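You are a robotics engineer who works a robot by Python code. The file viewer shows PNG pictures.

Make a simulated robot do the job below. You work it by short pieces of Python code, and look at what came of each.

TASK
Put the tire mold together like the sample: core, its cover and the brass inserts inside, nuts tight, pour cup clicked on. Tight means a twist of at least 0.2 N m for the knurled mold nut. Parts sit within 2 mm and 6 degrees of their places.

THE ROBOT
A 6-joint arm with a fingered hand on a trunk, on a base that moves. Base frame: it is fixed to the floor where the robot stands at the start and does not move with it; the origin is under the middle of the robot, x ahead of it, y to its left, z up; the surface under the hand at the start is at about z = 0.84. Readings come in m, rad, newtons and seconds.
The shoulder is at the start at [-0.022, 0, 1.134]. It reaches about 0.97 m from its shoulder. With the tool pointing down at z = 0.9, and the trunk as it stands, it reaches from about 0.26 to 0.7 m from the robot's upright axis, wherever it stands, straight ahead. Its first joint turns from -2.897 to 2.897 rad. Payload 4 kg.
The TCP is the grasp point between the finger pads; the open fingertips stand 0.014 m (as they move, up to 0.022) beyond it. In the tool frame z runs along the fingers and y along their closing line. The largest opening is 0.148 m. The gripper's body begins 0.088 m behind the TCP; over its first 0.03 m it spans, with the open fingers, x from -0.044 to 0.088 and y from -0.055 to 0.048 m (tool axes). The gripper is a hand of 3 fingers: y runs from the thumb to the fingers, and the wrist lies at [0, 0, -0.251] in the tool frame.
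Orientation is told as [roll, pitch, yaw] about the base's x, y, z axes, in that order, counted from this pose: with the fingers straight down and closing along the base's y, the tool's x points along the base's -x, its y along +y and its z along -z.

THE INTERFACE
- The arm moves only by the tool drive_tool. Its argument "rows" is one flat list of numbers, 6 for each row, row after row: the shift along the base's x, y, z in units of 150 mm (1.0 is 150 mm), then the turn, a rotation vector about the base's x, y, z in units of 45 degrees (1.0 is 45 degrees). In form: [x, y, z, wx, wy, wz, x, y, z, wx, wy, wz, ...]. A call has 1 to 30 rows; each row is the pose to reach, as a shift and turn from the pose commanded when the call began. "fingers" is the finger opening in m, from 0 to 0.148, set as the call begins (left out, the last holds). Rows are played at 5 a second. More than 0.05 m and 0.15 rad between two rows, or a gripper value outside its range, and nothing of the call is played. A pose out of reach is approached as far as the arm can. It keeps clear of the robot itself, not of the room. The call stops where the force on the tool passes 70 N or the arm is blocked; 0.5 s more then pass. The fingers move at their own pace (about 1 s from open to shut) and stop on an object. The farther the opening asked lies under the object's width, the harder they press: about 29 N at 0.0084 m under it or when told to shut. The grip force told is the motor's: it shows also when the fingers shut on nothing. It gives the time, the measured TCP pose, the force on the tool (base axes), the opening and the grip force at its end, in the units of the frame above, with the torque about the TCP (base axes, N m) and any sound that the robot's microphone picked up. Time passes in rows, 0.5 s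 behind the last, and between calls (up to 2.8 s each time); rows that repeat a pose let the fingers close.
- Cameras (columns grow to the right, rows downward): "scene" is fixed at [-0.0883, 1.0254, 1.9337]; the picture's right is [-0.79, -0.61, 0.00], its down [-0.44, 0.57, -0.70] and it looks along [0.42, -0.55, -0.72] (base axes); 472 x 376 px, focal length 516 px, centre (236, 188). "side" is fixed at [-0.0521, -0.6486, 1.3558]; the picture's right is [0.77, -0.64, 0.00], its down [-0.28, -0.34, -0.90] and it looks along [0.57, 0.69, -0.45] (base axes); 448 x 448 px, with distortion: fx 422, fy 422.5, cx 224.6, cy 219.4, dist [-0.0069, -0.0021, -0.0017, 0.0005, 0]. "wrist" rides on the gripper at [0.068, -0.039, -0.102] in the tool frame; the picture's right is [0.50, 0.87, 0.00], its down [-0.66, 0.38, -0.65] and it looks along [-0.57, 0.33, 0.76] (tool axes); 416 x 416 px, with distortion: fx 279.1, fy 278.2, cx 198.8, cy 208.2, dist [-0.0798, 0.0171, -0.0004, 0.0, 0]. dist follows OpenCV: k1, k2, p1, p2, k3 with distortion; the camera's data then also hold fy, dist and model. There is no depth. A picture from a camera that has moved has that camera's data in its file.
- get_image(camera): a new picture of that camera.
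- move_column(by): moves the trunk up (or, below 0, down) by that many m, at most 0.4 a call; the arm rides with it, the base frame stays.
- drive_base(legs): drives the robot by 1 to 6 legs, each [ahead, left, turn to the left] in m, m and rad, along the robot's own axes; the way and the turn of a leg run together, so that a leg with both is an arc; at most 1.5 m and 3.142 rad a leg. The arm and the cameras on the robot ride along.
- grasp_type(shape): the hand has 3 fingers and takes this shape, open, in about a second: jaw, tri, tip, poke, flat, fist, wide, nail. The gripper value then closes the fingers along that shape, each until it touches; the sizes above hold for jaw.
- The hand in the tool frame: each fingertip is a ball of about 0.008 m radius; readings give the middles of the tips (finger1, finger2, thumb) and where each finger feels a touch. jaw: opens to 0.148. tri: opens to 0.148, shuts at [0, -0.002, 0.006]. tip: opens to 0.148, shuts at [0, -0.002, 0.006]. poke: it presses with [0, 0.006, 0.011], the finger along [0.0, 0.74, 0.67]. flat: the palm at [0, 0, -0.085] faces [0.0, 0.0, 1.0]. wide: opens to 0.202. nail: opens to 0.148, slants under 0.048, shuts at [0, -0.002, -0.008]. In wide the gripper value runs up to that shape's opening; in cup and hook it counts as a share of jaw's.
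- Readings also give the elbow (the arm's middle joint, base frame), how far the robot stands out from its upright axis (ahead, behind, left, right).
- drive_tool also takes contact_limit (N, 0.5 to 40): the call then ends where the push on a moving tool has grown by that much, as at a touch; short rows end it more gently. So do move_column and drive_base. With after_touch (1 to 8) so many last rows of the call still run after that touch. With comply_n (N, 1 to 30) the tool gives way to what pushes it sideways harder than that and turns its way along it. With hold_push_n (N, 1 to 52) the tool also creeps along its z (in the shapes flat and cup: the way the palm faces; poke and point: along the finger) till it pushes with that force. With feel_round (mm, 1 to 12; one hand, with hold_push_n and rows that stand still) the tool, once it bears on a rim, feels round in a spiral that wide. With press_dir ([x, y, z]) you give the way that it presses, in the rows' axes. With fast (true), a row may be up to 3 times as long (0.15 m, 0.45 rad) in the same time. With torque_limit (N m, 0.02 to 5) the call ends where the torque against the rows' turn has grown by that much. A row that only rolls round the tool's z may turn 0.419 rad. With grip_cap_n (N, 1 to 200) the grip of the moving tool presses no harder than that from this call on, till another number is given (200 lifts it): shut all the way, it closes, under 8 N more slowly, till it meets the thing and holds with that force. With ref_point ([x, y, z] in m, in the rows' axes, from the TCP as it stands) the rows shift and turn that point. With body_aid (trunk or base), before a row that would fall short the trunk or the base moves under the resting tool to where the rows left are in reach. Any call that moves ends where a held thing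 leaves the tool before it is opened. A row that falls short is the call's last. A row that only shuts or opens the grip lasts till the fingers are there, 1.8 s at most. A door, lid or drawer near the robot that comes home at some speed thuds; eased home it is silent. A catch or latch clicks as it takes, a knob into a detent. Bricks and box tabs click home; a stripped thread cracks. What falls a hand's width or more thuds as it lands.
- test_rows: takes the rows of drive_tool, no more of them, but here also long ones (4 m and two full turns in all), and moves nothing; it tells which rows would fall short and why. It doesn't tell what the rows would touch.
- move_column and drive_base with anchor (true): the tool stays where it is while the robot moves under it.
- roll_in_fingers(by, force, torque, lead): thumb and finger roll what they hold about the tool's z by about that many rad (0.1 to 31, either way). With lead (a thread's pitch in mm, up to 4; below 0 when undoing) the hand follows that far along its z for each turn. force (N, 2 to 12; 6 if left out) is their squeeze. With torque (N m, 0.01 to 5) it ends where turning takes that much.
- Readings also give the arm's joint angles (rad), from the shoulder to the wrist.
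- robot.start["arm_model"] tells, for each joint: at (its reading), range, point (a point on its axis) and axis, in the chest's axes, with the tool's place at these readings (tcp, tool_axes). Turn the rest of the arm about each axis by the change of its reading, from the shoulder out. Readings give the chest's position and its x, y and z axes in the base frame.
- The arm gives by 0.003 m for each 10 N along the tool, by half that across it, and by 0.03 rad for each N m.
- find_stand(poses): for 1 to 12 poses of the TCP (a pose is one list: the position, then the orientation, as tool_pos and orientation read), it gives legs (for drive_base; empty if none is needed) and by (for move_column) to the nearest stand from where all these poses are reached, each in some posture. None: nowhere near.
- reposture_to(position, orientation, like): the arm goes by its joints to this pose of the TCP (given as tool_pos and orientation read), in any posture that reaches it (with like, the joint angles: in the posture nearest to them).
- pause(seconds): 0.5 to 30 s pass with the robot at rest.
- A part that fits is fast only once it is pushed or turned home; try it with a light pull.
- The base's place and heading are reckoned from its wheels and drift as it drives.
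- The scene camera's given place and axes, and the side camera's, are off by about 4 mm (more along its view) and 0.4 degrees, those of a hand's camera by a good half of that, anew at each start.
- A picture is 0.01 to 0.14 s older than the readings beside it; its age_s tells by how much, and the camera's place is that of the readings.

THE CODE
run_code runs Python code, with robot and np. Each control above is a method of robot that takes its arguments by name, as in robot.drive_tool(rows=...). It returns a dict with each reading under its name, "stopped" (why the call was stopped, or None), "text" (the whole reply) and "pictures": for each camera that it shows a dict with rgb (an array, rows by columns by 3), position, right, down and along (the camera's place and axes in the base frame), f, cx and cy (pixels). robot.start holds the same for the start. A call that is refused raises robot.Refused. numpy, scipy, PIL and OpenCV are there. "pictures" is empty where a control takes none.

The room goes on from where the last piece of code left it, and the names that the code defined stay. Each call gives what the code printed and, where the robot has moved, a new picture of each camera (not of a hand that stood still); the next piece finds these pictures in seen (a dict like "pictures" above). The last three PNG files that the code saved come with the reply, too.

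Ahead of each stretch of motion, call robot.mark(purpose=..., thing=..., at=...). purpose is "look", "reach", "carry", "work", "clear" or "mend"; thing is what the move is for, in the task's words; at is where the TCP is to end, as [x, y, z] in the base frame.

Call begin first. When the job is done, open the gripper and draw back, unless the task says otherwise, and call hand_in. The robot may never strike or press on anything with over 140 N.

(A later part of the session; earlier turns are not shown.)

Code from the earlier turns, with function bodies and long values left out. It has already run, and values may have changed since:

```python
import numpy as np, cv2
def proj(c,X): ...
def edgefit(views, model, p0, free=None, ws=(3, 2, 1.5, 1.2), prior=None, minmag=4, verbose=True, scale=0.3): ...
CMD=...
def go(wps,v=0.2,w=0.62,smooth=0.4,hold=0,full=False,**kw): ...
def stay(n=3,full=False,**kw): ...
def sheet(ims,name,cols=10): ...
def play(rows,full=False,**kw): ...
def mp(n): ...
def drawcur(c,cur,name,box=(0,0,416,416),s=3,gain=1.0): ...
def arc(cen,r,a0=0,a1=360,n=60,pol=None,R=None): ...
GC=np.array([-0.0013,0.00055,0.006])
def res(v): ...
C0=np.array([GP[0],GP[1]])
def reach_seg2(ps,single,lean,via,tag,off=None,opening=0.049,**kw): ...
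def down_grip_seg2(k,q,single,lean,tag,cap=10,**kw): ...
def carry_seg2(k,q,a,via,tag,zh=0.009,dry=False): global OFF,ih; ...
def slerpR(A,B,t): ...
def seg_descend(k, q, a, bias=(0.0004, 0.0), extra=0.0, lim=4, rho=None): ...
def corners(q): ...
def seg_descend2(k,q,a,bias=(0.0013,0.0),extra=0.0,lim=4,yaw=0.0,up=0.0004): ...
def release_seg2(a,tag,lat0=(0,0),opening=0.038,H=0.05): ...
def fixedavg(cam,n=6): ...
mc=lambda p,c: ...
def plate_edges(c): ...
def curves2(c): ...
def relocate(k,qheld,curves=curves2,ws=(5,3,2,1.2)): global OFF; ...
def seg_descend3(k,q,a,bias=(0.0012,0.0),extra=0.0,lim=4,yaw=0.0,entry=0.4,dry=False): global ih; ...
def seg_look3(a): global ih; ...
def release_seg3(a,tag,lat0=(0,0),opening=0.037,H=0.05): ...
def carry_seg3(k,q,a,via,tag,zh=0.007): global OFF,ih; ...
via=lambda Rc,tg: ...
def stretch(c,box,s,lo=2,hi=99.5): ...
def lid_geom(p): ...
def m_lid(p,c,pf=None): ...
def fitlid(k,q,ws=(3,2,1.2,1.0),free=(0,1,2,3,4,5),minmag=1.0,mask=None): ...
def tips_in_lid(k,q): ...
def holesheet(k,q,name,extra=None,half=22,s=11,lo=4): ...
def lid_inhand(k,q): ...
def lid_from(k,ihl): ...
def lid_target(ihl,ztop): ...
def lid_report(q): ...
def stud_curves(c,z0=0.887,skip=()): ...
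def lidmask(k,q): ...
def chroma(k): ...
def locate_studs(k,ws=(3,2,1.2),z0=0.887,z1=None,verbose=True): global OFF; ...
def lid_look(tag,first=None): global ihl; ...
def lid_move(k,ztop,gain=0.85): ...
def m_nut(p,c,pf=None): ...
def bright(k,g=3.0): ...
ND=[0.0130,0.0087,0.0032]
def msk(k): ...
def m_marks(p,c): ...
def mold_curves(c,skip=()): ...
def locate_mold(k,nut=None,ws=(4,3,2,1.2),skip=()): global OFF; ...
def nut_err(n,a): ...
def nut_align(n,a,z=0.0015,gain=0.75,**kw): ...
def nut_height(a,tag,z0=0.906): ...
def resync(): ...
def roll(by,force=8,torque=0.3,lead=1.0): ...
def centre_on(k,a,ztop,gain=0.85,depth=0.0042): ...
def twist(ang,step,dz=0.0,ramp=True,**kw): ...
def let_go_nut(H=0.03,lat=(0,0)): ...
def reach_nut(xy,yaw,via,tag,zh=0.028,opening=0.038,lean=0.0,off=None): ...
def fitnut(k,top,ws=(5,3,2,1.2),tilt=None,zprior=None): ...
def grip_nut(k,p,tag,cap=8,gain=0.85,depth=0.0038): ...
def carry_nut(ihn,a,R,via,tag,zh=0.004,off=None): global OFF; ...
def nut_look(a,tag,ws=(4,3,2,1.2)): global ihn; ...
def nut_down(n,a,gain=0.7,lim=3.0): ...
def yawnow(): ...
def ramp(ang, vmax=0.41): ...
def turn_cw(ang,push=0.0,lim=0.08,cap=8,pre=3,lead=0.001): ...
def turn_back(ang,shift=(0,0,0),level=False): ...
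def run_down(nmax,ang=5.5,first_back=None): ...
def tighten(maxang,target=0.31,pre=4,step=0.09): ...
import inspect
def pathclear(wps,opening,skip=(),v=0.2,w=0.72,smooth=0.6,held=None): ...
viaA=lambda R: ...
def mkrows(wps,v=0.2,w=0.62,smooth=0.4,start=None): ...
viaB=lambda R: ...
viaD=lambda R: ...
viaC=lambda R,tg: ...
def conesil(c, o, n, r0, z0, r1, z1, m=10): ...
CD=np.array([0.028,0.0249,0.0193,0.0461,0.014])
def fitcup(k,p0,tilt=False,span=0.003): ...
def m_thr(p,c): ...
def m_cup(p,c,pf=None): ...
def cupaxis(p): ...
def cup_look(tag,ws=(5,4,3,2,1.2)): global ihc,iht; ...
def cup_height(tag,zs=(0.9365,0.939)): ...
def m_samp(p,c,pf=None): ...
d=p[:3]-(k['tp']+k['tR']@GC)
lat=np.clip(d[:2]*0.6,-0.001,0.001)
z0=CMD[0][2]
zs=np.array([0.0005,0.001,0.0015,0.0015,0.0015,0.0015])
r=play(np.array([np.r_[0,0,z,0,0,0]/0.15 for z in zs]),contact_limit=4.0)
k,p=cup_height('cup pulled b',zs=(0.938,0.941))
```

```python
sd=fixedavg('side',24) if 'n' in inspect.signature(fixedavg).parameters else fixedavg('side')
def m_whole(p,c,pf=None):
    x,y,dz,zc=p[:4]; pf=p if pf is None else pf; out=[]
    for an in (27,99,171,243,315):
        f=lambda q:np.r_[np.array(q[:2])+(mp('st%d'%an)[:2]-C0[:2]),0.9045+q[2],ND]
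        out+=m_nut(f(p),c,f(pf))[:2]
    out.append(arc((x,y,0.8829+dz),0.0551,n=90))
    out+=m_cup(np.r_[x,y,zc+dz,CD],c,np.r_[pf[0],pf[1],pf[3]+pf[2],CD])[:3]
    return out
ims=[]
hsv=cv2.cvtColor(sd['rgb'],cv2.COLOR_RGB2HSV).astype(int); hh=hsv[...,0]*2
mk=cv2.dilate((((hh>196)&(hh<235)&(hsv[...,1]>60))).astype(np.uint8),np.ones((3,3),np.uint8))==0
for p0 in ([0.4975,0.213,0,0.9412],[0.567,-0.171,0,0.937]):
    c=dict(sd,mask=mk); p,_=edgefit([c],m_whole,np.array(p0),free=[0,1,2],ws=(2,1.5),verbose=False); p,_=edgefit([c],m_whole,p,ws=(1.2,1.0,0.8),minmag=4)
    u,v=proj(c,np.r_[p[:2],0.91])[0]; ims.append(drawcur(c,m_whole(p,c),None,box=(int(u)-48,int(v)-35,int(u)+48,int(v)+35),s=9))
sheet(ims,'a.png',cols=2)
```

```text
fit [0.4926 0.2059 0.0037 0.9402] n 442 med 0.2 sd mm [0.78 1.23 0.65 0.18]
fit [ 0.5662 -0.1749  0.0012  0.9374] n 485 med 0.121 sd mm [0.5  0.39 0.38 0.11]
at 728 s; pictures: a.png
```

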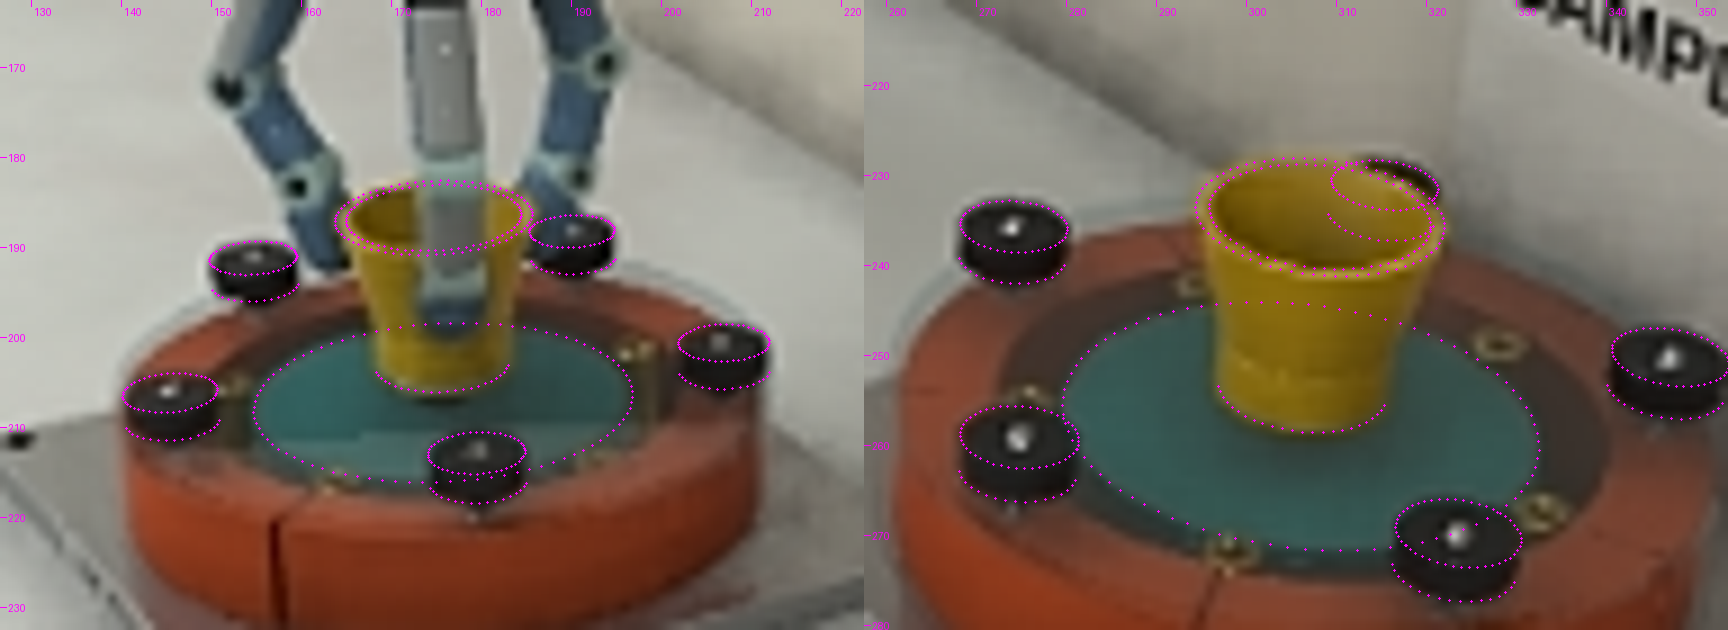

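```python
bot=p[:3] if False else None
kL=k; pL=cup_height('cup pulled b2',zs=(0.941,))[1]
bot=pL[:3]-pL[6]*cupaxis(pL); ihc=kL['tR'].T@(bot-kL['tp']); iht=kL['tR'].T@(pL[:3]-kL['tp']); OFF=np.array([0.0036,0.0048,0.0])
robot.mark(purpose='mend',thing='pour cup',at=list(CMD[0]+[0,0,0.015]))
go([(CMD[0]+[0,0,0.012],None,0.04),(CMD[0]+[0,0,0.042],None,0.07),(CMD[0]+[0,-0.0006,0.0135],None,0.06)],smooth=0.4)
k,p,e=cup_look('cup clear 2',ws=(5,4,3,2,1.2))
```

```text
locate [ 0.2   0.28 -0.01 -0.33 -0.18  0.2 ] n 349
   score 142 [0.4976 0.2131 0.9412]
   tool [0.4981 0.2149 0.9325] cup top [0.4977 0.2133 0.9416] tilt [ 0.53 -0.43] score 159
t 729.7 stop: None | pos [0.4943, 0.2081, 0.9461] ori [  -0.06   -0.11 -147.65] F [-0.1, -0.8, -0.1] T [0.02, 0.04, -0.01] gap 0.0457 grip 7.5
    touch : [[0.0212, 0.0127, 0.0037], [-0.0206, 0.012, 0.0035], [0.0001, -0.0243, 0.0039]]
    joints allow a turn about the tool's z of : [1.571, -4.363]
   cmd [0.4945 0.2091 0.9445] [   0.    0. -147.] best-cmd mm [-0.4 -0.2  1.2]
locate [ 0.12  0.08  0.82  0.17 -0.8   3.16] n 323
   score 156 [0.4978 0.2128 0.9549]
   tool [0.4982 0.2139 0.9453] OFF [3.7 4.9 0.8] 
   cup top [0.4978 0.2129 0.955 ] tilt [ 0.09 -0.4 ] bottom-collar [0.36 0.41 4.15] in tool [-0.5  0.8 36.4]
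at 730 s; pictures: scene, wrist, side, a.png, b.png
```

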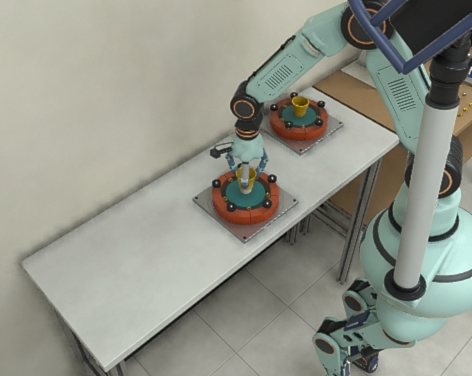

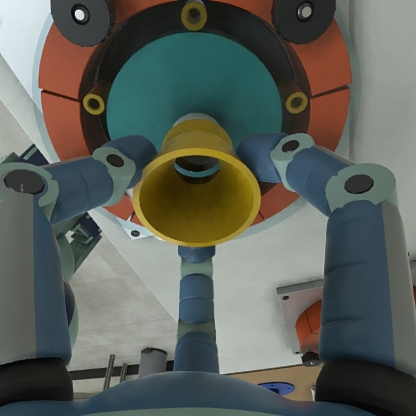

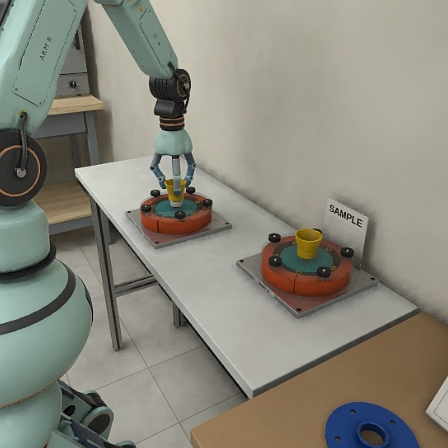

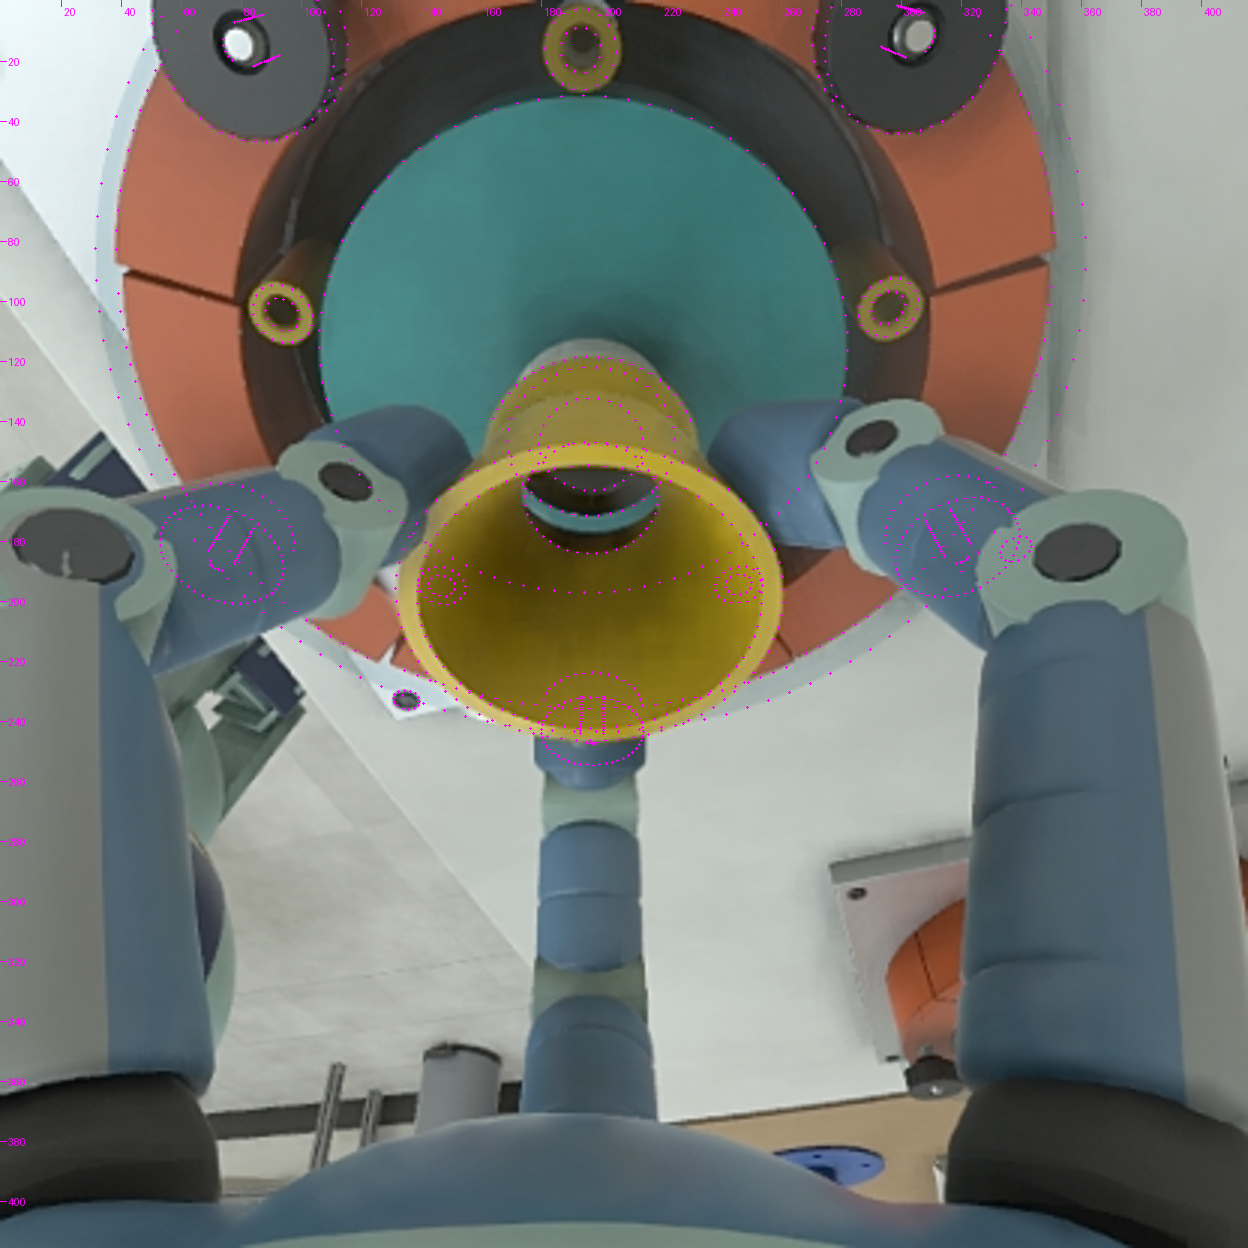

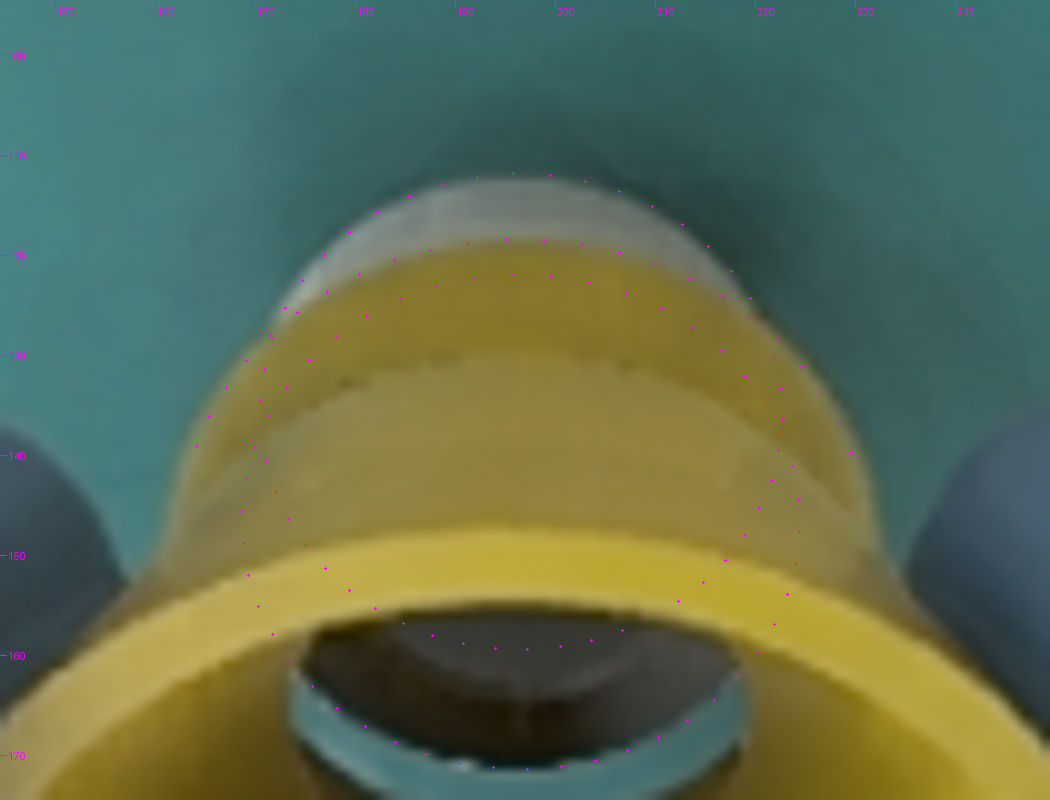

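```python
zs=np.array([0.002,0.005,0.008,0.011,0.0135,0.0155,0.017])
r=play(np.array([np.r_[-0.0002,0.0,-z,0,0,0]/0.15 for z in zs]),contact_limit=4)
k,p=cup_height('cup reseated 2',zs=(0.939,0.942,0.951))
assert p[2]<0.9415
z0=CMD[0][2]; robot.mark(purpose='work',thing='pour cup',at=[CMD[0][0],CMD[0][1],0.949])
zs=np.array([z0,z0+0.001,z0+0.008,0.948,0.957,0.960])-z0
r=play(np.array([np.r_[0,0,z,0,0,0]/0.15 for z in zs]),fingers=0.070)
k,p=cup_height('cup free 3',zs=(0.939,)); d=p[:3]-(k['tp']+k['tR']@GC); print(np.round(d*1000,1))
lat=np.array([0.4950,0.2093])-CMD[0][:2]
zs=np.array([0.0003,0.001,0.003,0.0055,0.0075,0.009,0.010,0.011,0.012,0.013,0.014])
r=play(np.array([np.r_[lat,-z,0,0,0]/0.15 for z in zs]),fingers=0.038,grip_cap_n=200,contact_limit=8); print(r['fingertips'])
k,p=cup_height('cup top pressed 4',zs=(0.9365,0.939))
```

```text
t 731.5 stop: None | pos [0.4948, 0.2076, 0.9282] ori [  -0.06   -0.11 -147.65] F [0.5, 1.3, 0.6] T [0.02, 0.01, -0.01] gap 0.0421 grip 7.5
    touch : [[0.02, 0.0126, 0.004], [-0.0206, 0.0121, 0.0039], [0.0006, -0.0244, 0.0038]]
    joints allow a turn about the tool's z of : [1.571, -4.363]
   cmd [0.4943 0.2091 0.9275] [   0.    0. -147.] best-cmd mm [-0.2 -0.7  0.8]
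locate [-0.24 -0.96 -0.13  0.33 -0.96  0.16] n 344
   score 127 [0.4974 0.2119 0.9386]
   score 87 [0.4974 0.2121 0.9389]
   score 37 [0.4974 0.2126 0.9513]
   tool [0.4977 0.213  0.9282] cup top [0.4976 0.2124 0.9393] tilt [ 0.74 -0.72] score 157
t 734.0 stop: None | pos [0.494, 0.2098, 0.9628] ori [  -0.06    0.   -147.65] F [0.0, 0.0, -0.5] T [-0.01, 0.0, 0.0] gap 0.0689 grip 0.1
    joints allow a turn about the tool's z of : [1.571, -4.363]
   cmd [0.4943 0.2091 0.96  ] [   0.    0. -147.] best-cmd mm [-0.1  0.5  2.3]
locate [ 0.87 -0.64 -1.05  0.35 -0.07  0.2 ] n 418
   score 170 [0.4978 0.2127 0.9391]
   tool [0.4989 0.2133 0.9612] cup top [0.4979 0.2128 0.9393] tilt [ 0.2  -0.29] score 179
[ -0.2   0.6 -15.9]
t 737.1 stop: stopped in row 10: the force on the tool changed by as much as was asked; the commanded pose now lies on the row's line, as far along as the tool got | pos [0.4934, 0.2098, 0.9521] ori [   0.     -0.11 -147.65] F [0.1, 0.5, 3.9] T [-0.06, -0.01, 0.02] gap 0.0367 grip 0.0
    touch : [[0.0223, 0.0134, 0.0154], [-0.0222, 0.0128, 0.0154], None]
    joints allow a turn about the tool's z of : [1.571, -4.363]
    heard : snap
    stopped in row 10 : the force on the tool changed by as much as was asked; the commanded pose now lies on the row's line, as far along as the tool got
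   cmd [0.495  0.2093 0.9514] [   0.    0. -147.] best-cmd mm [-0.9  0.3  1. ]
[[0.0237, 0.0128, 0.0056], [-0.0238, 0.0127, 0.0051], [0.0, -0.0273, 0.0054]]
locate [-0.2  -0.34 -0.31  0.11 -0.43 -0.08] n 343
   score 98 [0.4978 0.2131 0.938 ]
   score 98 [0.4978 0.2131 0.938 ]
   tool [0.4985 0.2138 0.952 ] cup top [0.4979 0.2133 0.9383] tilt [ 0.41 -0.32] score 116
at 737 s; pictures: scene, wrist, side, a.png
```

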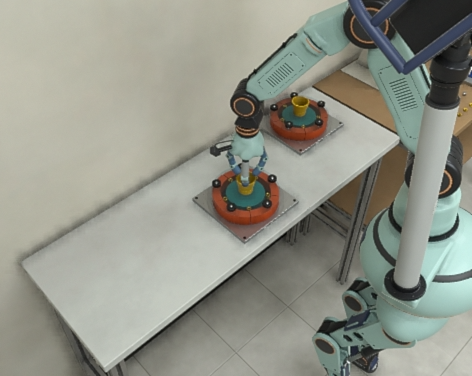

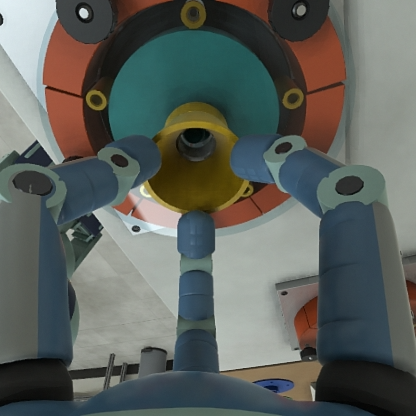

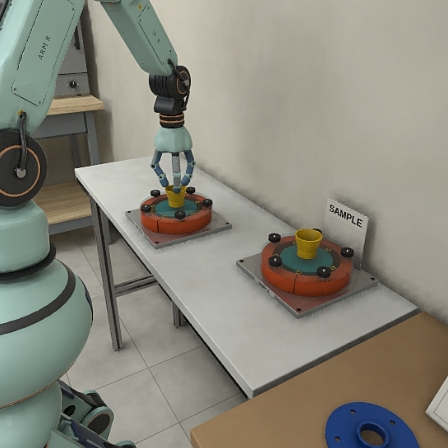

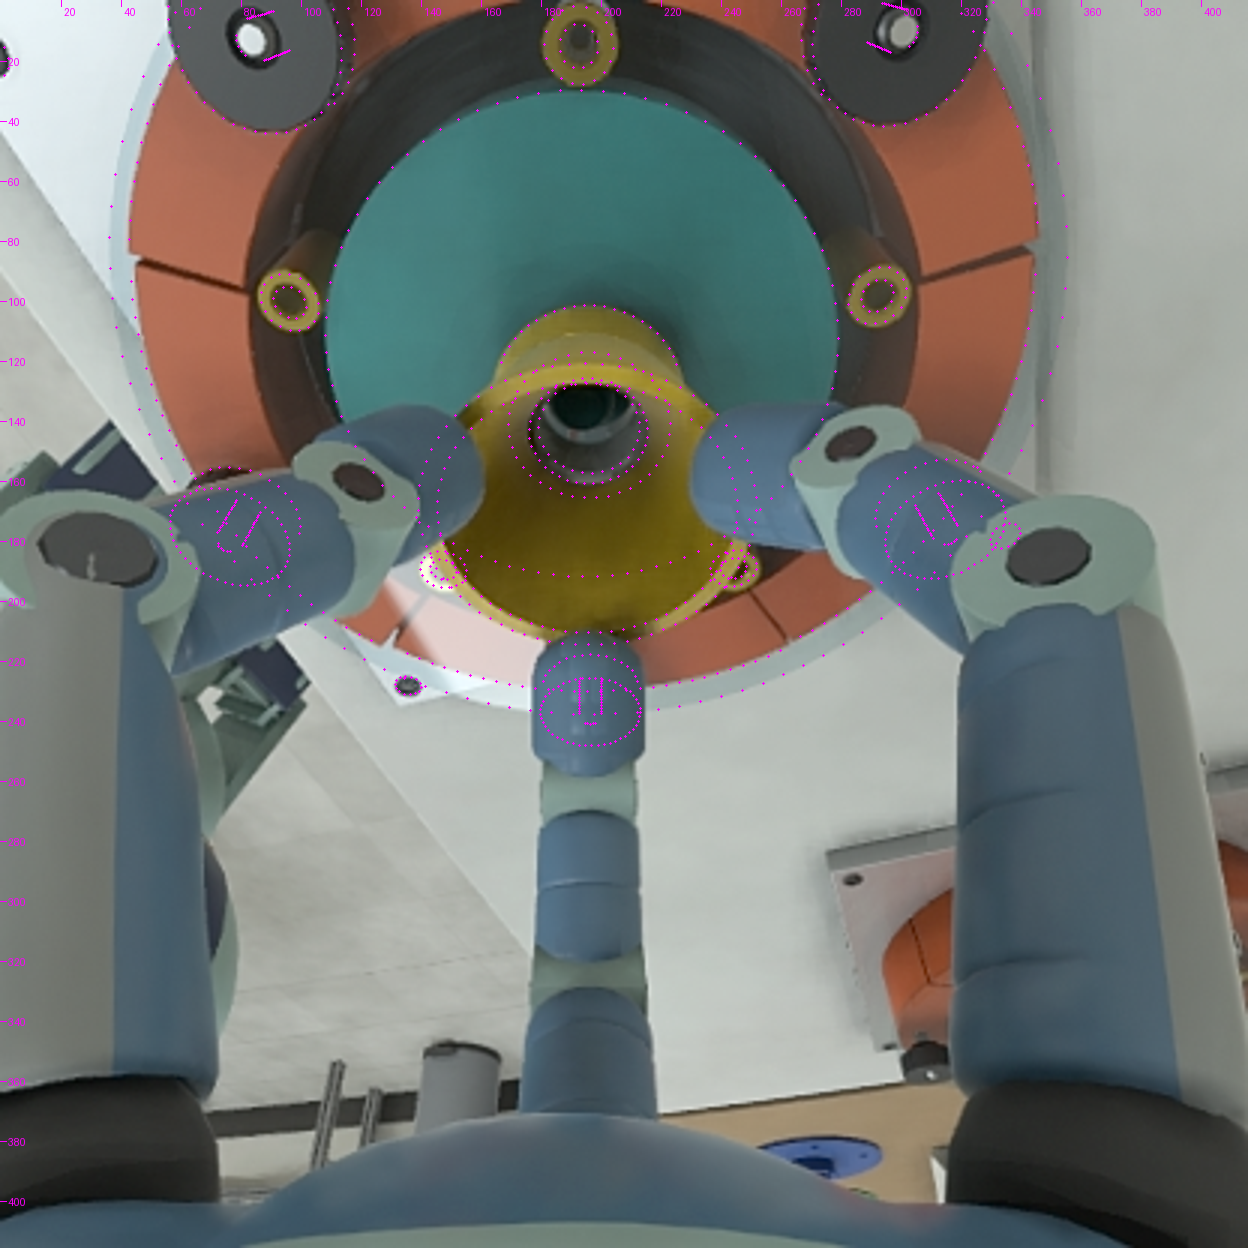

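```python
zs=np.array([-0.003,-0.006,-0.006,-0.006,0.0,0.005]); r=play(np.array([np.r_[0,0,z,0,0,0]/0.15 for z in zs]))
zs=np.array([0.0,0.002,0.008,0.017,0.023,0.025]); r=play(np.array([np.r_[-0.0004*z/0.025,0,-z,0,0,0]/0.15 for z in zs]),fingers=0.068)
r=stay(7,fingers=0.035,grip_cap_n=1.0); print(r['fingertips'])
k,p=cup_height('cup light grip',zs=(0.938,))
```

```text
t 738.8 stop: None | pos [0.4938, 0.2085, 0.9562] ori [  -0.06    0.   -147.65] F [0.2, -0.4, 0.5] T [0.01, -0.01, 0.0] gap 0.0376 grip 0.0
    joints allow a turn about the tool's z of : [1.571, -4.363]
   cmd [0.495  0.2093 0.9564] [   0.    0. -147.] best-cmd mm [-1.  -0.4 -0.2]
t 740.7 stop: None | pos [0.496, 0.2084, 0.9335] ori [  -0.06   -0.11 -147.65] F [-0.1, -0.2, 0.3] T [-0.02, 0.0, -0.01] gap 0.0673 grip 0.1
    joints allow a turn about the tool's z of : [1.571, -4.363]
   cmd [0.4946 0.2093 0.9314] [   0.    0. -147.] best-cmd mm [ 0.8 -0.5  1.9]
t 742.6 stop: None | pos [0.4959, 0.2086, 0.9333] ori [  -0.06   -0.11 -147.65] F [-0.7, -0.3, -0.6] T [-0.02, -0.01, 0.02] gap 0.0503 grip 1.1
    mean force : [-0.43, 0.57, -0.02]
    touch : [None, None, [0.0006, -0.0262, 0.0045]]
    joints allow a turn about the tool's z of : [1.571, -4.363]
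   cmd [0.4946 0.2093 0.9314] [   0.    0. -147.] best-cmd mm [ 0.7 -0.4  1.8]
[[0.0282, 0.0157, 0.0056], [-0.0281, 0.0151, 0.0062], [-0.0003, -0.0332, 0.0064]]
locate [ 0.92 -0.88 -0.61  0.37 -0.71  0.98] n 354
   score 142 [0.4979 0.2131 0.9379]
   tool [0.4992 0.2133 0.9326] cup top [0.4979 0.2133 0.9382] tilt [ 0.34 -0.26] score 162
at 743 s; pictures: scene, wrist, side, a.png
```

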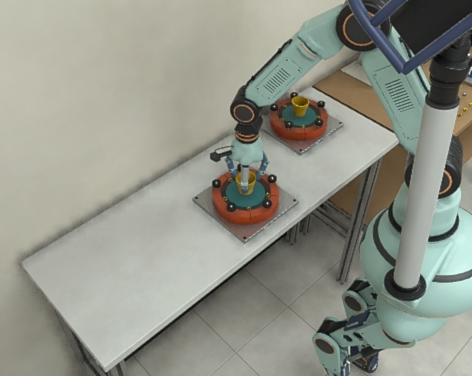

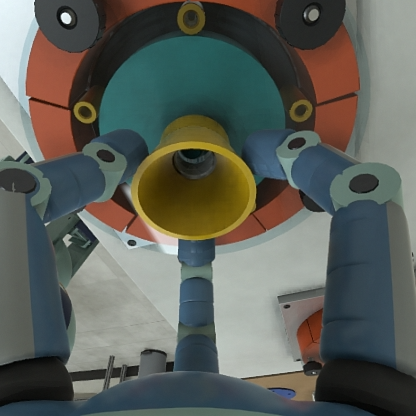

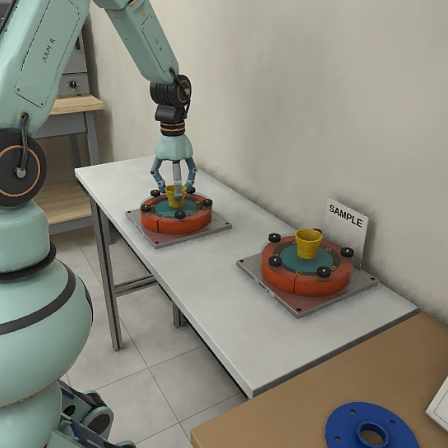

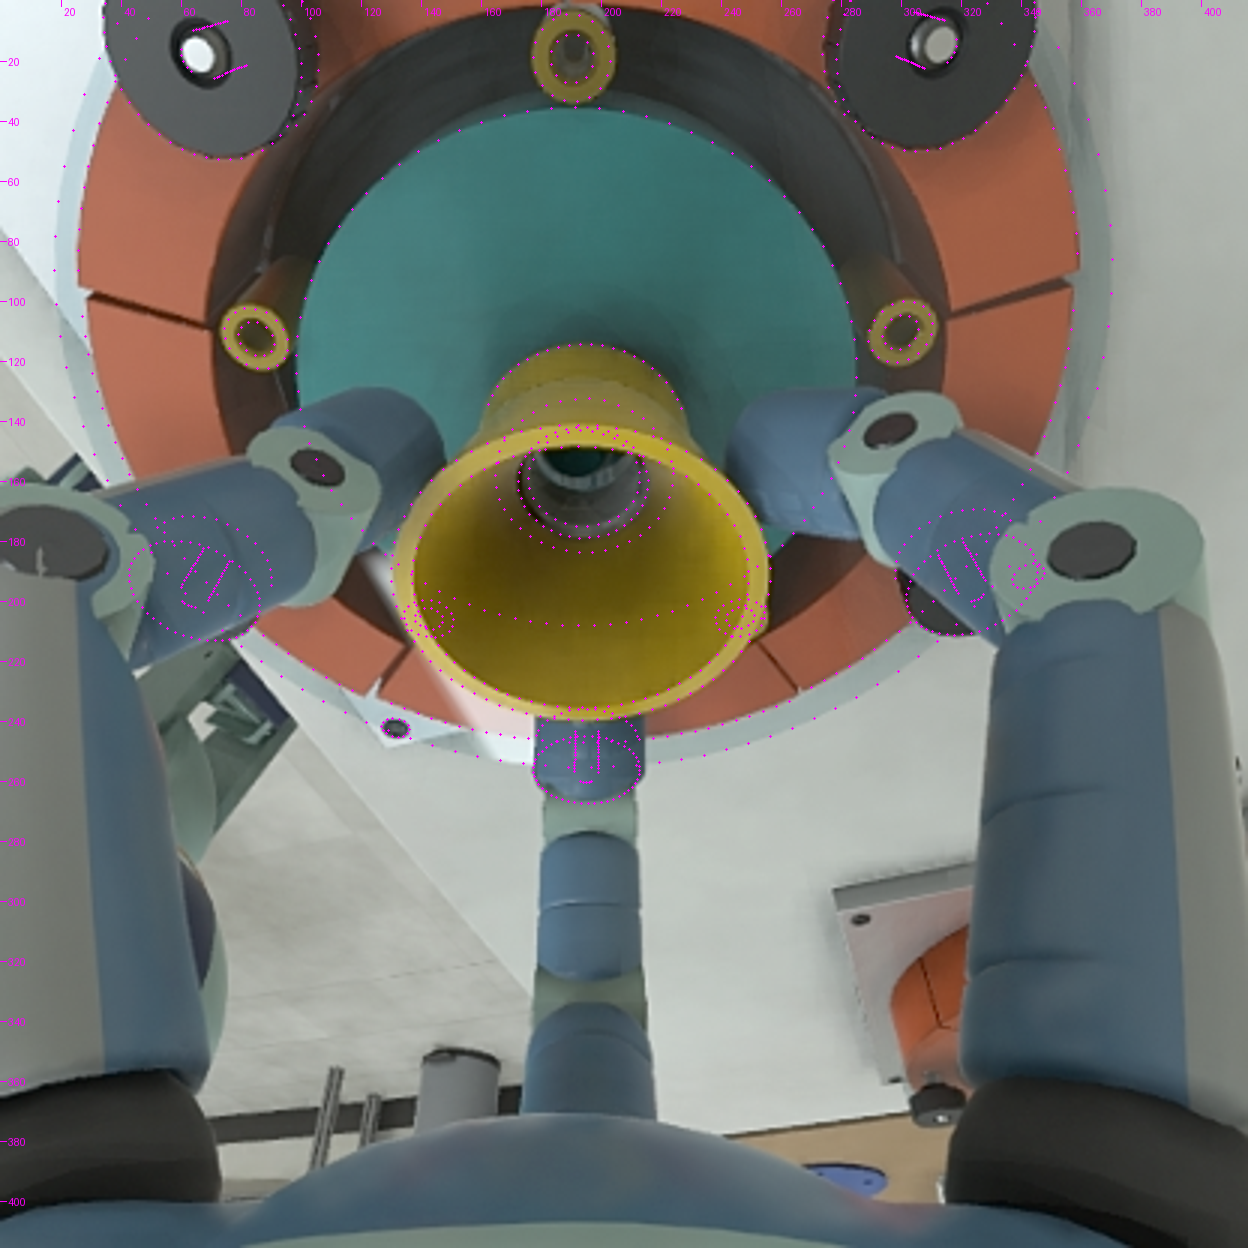

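```python
zs=np.array([0,0,0,0.0005,0.001,0.0015,0.002,0.0025,0.0025,0.0025,0.0025,0.0025])
r=play(np.array([np.r_[-0.0005,0.0007,z,0,0,0]/0.15 for z in zs]),fingers=0.035,grip_cap_n=2.0,contact_limit=2.5); print(r['fingertips'])
k,p=cup_height('cup light pull',zs=(0.938,0.941))
```

```text
t 744.5 stop: stopped in row 7: the force on the tool changed by as much as was asked; the commanded pose now lies on the row's line, as far along as the tool got | pos [0.4958, 0.2088, 0.9323] ori [  -0.06    0.   -147.65] F [0.5, -0.4, 0.3] T [-0.02, -0.02, -0.02] gap 0.0482 grip 1.9
    touch : [[0.0218, 0.0127, 0.0044], [-0.0221, 0.0134, 0.0041], [0.0001, -0.0246, 0.0038]]
    joints allow a turn about the tool's z of : [1.571, -4.363]
    stopped in row 7 : the force on the tool changed by as much as was asked; the commanded pose now lies on the row's line, as far along as the tool got
   cmd [0.4941 0.21   0.932 ] [   0.    0. -147.] best-cmd mm [ 0.8 -0.5  0.4]
[[0.0269, 0.0157, 0.0062], [-0.0271, 0.0171, 0.0054], [-0.0001, -0.0325, 0.0054]]
locate [ 0.58 -0.84 -0.14  0.16 -0.5   0.13] n 355
   score 129 [0.4978 0.2131 0.9378]
   score 130 [0.4978 0.2131 0.9379]
   tool [0.4984 0.214  0.9323] cup top [0.4979 0.2133 0.9382] tilt [ 0.4  -0.29] score 148
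at 744 s; pictures: scene, wrist, side, a.png
```

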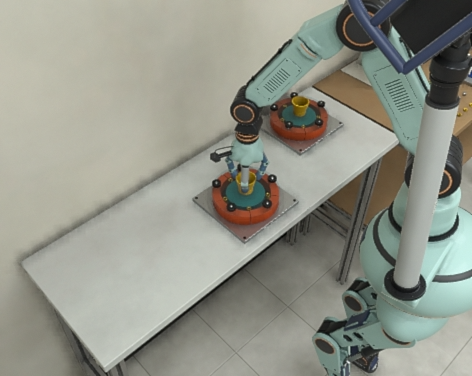

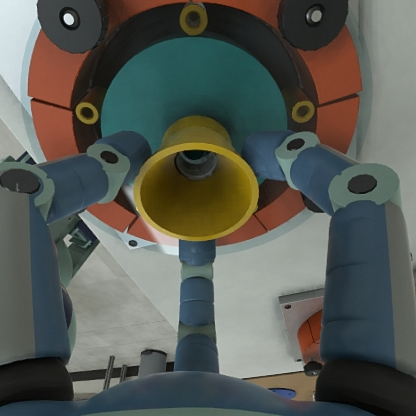

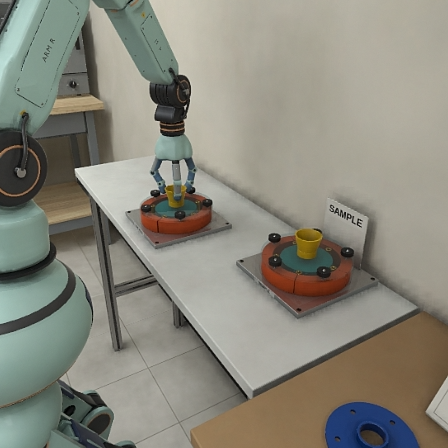

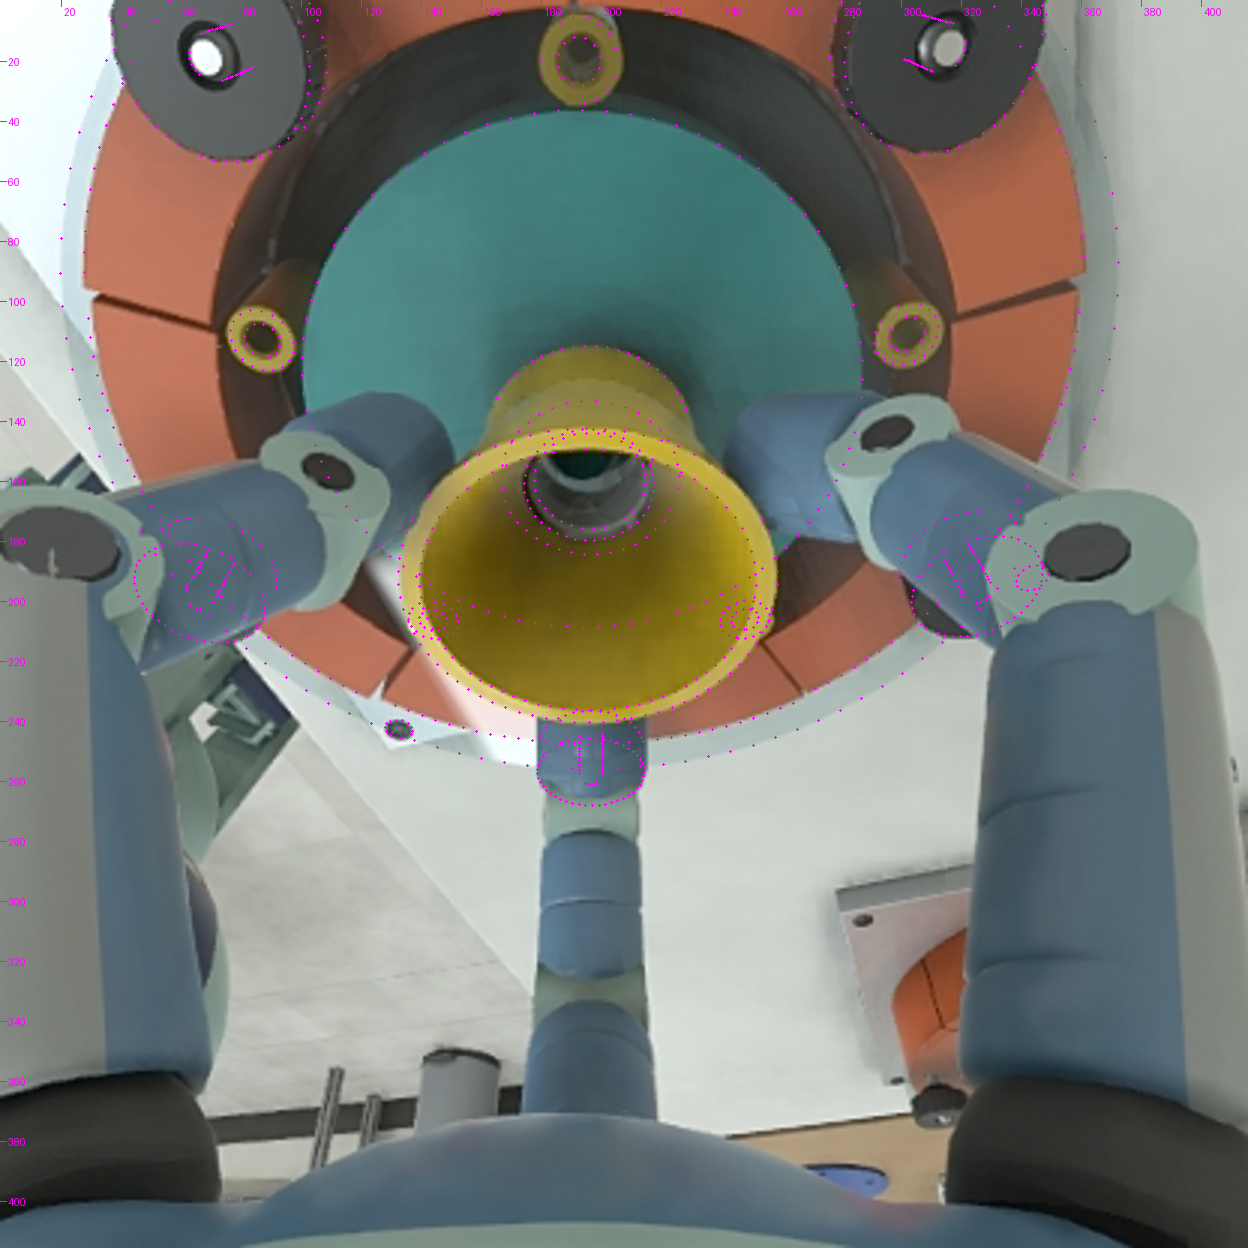

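```python
zs=np.array([0,0.0005,0.001,0.0015,0.002,0.0025,0.003,0.0035,0.004])
r=play(np.array([np.r_[0,0,z,0,0,0]/0.15 for z in zs]),fingers=0.035,grip_cap_n=6.0,contact_limit=4.5); print(r['fingertips'])
k,p=cup_height('cup pull 4.5',zs=(0.938,0.941))
```

```text
t 746.7 stop: None | pos [0.4931, 0.2097, 0.9352] ori [   0.      0.   -147.65] F [0.6, 0.3, 0.5] T [-0.04, -0.03, 0.02] gap 0.0467 grip 6.3
    touch : [[0.0209, 0.0139, 0.0043], [-0.0224, 0.0131, 0.0042], [-0.001, -0.025, 0.0042]]
    joints allow a turn about the tool's z of : [1.571, -4.363]
    heard : pop
   cmd [0.4941 0.21   0.936 ] [   0.    0. -147.] best-cmd mm [-1.1  0.2 -0.4]
[[0.0255, 0.0155, 0.0053], [-0.0276, 0.0163, 0.0059], [-0.0006, -0.0312, 0.0067]]
locate [-0.51 -0.32 -0.02  0.02 -0.65  0.12] n 350
   score 86 [0.4964 0.2124 0.9404]
   score 94 [0.4965 0.213  0.941 ]
   tool [0.4973 0.2146 0.9356] cup top [0.4966 0.2135 0.9418] tilt [ 0.73 -1.44] score 151
at 747 s; pictures: scene, wrist, side, a.png
```

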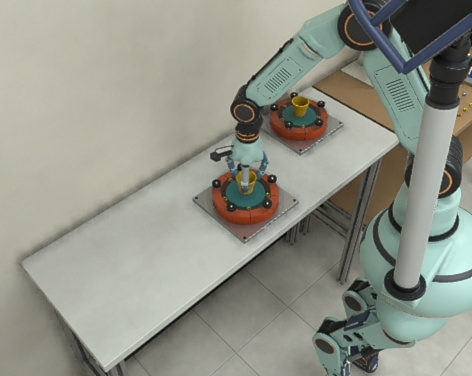

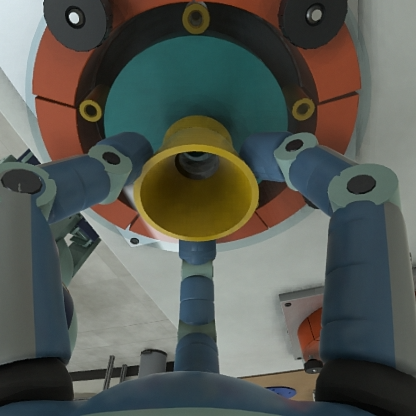

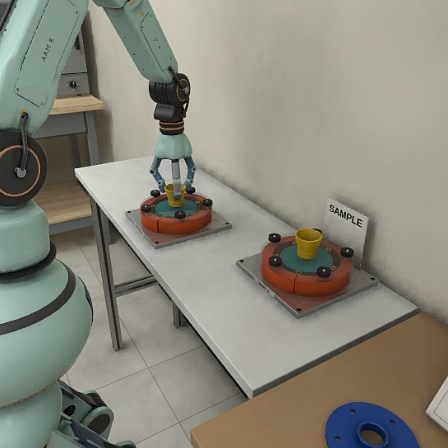

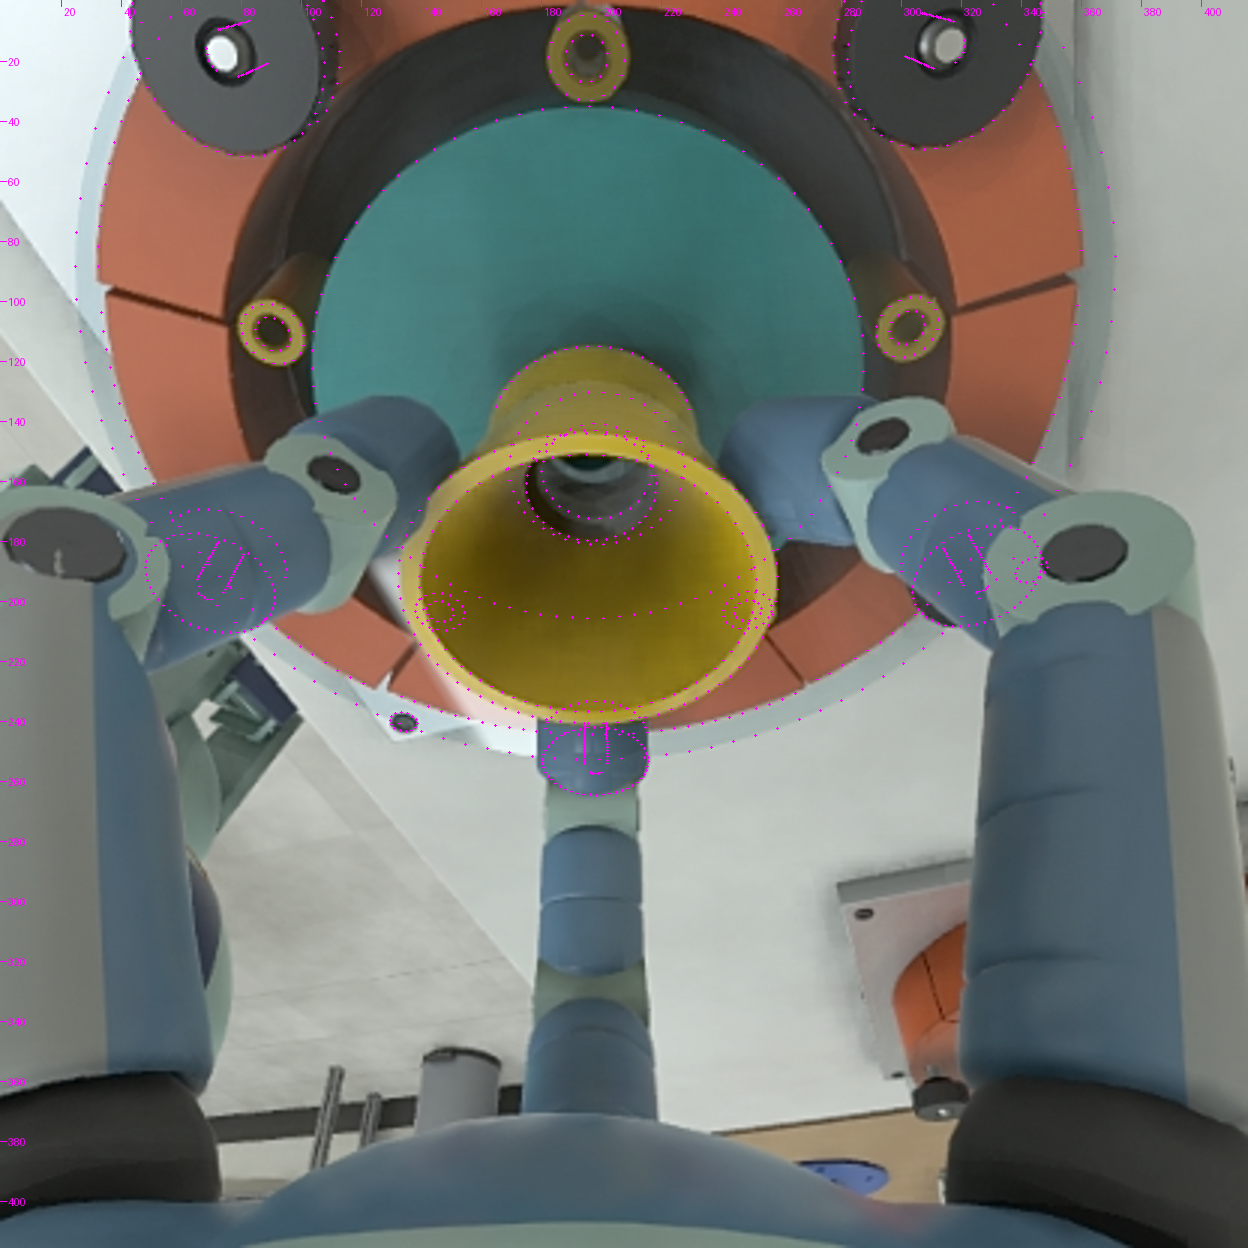

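```python
kL,pL=k,p
bot=pL[:3]-pL[6]*cupaxis(pL); ihc=kL['tR'].T@(bot-kL['tp']); iht=kL['tR'].T@(pL[:3]-kL['tp']); OFF=np.array([0.0036,0.0048,0.0])
robot.mark(purpose='mend',thing='pour cup',at=list(CMD[0]+[0,0,0.014]))
go([(CMD[0]+[0.0002,-0.0005,0.0145],None,0.035)],smooth=0.4)
k,p,e=cup_look('cup clear 3',ws=(5,4,3,2,1.2))
```

```text
t 748.0 stop: None | pos [0.4935, 0.2086, 0.9518] ori [  -0.06    0.   -147.65] F [-0.2, -0.5, -0.4] T [0.02, 0.0, 0.03] gap 0.047 grip 6.3
    touch : [[0.021, 0.0127, 0.0037], [-0.0221, 0.013, 0.0044], [0.0005, -0.0253, 0.0037]]
    joints allow a turn about the tool's z of : [1.571, -4.363]
   cmd [0.4943 0.2095 0.9505] [   0.    0. -147.] best-cmd mm [-0.5 -0.3  1.2]
locate [-0.15 -0.52  0.47 -0.06 -0.22  3.51] n 320
   score 122 [0.4969 0.2127 0.9568]
   tool [0.4978 0.2138 0.951 ] OFF [3.5 4.3 0.5] 
   cup top [0.497  0.213  0.9571] tilt [ 0.45 -0.74] bottom-collar [-0.18  0.76  6.25] in tool [-0.4  0.3 39.9]
at 748 s; pictures: scene, wrist, side, a.png, b.png
```

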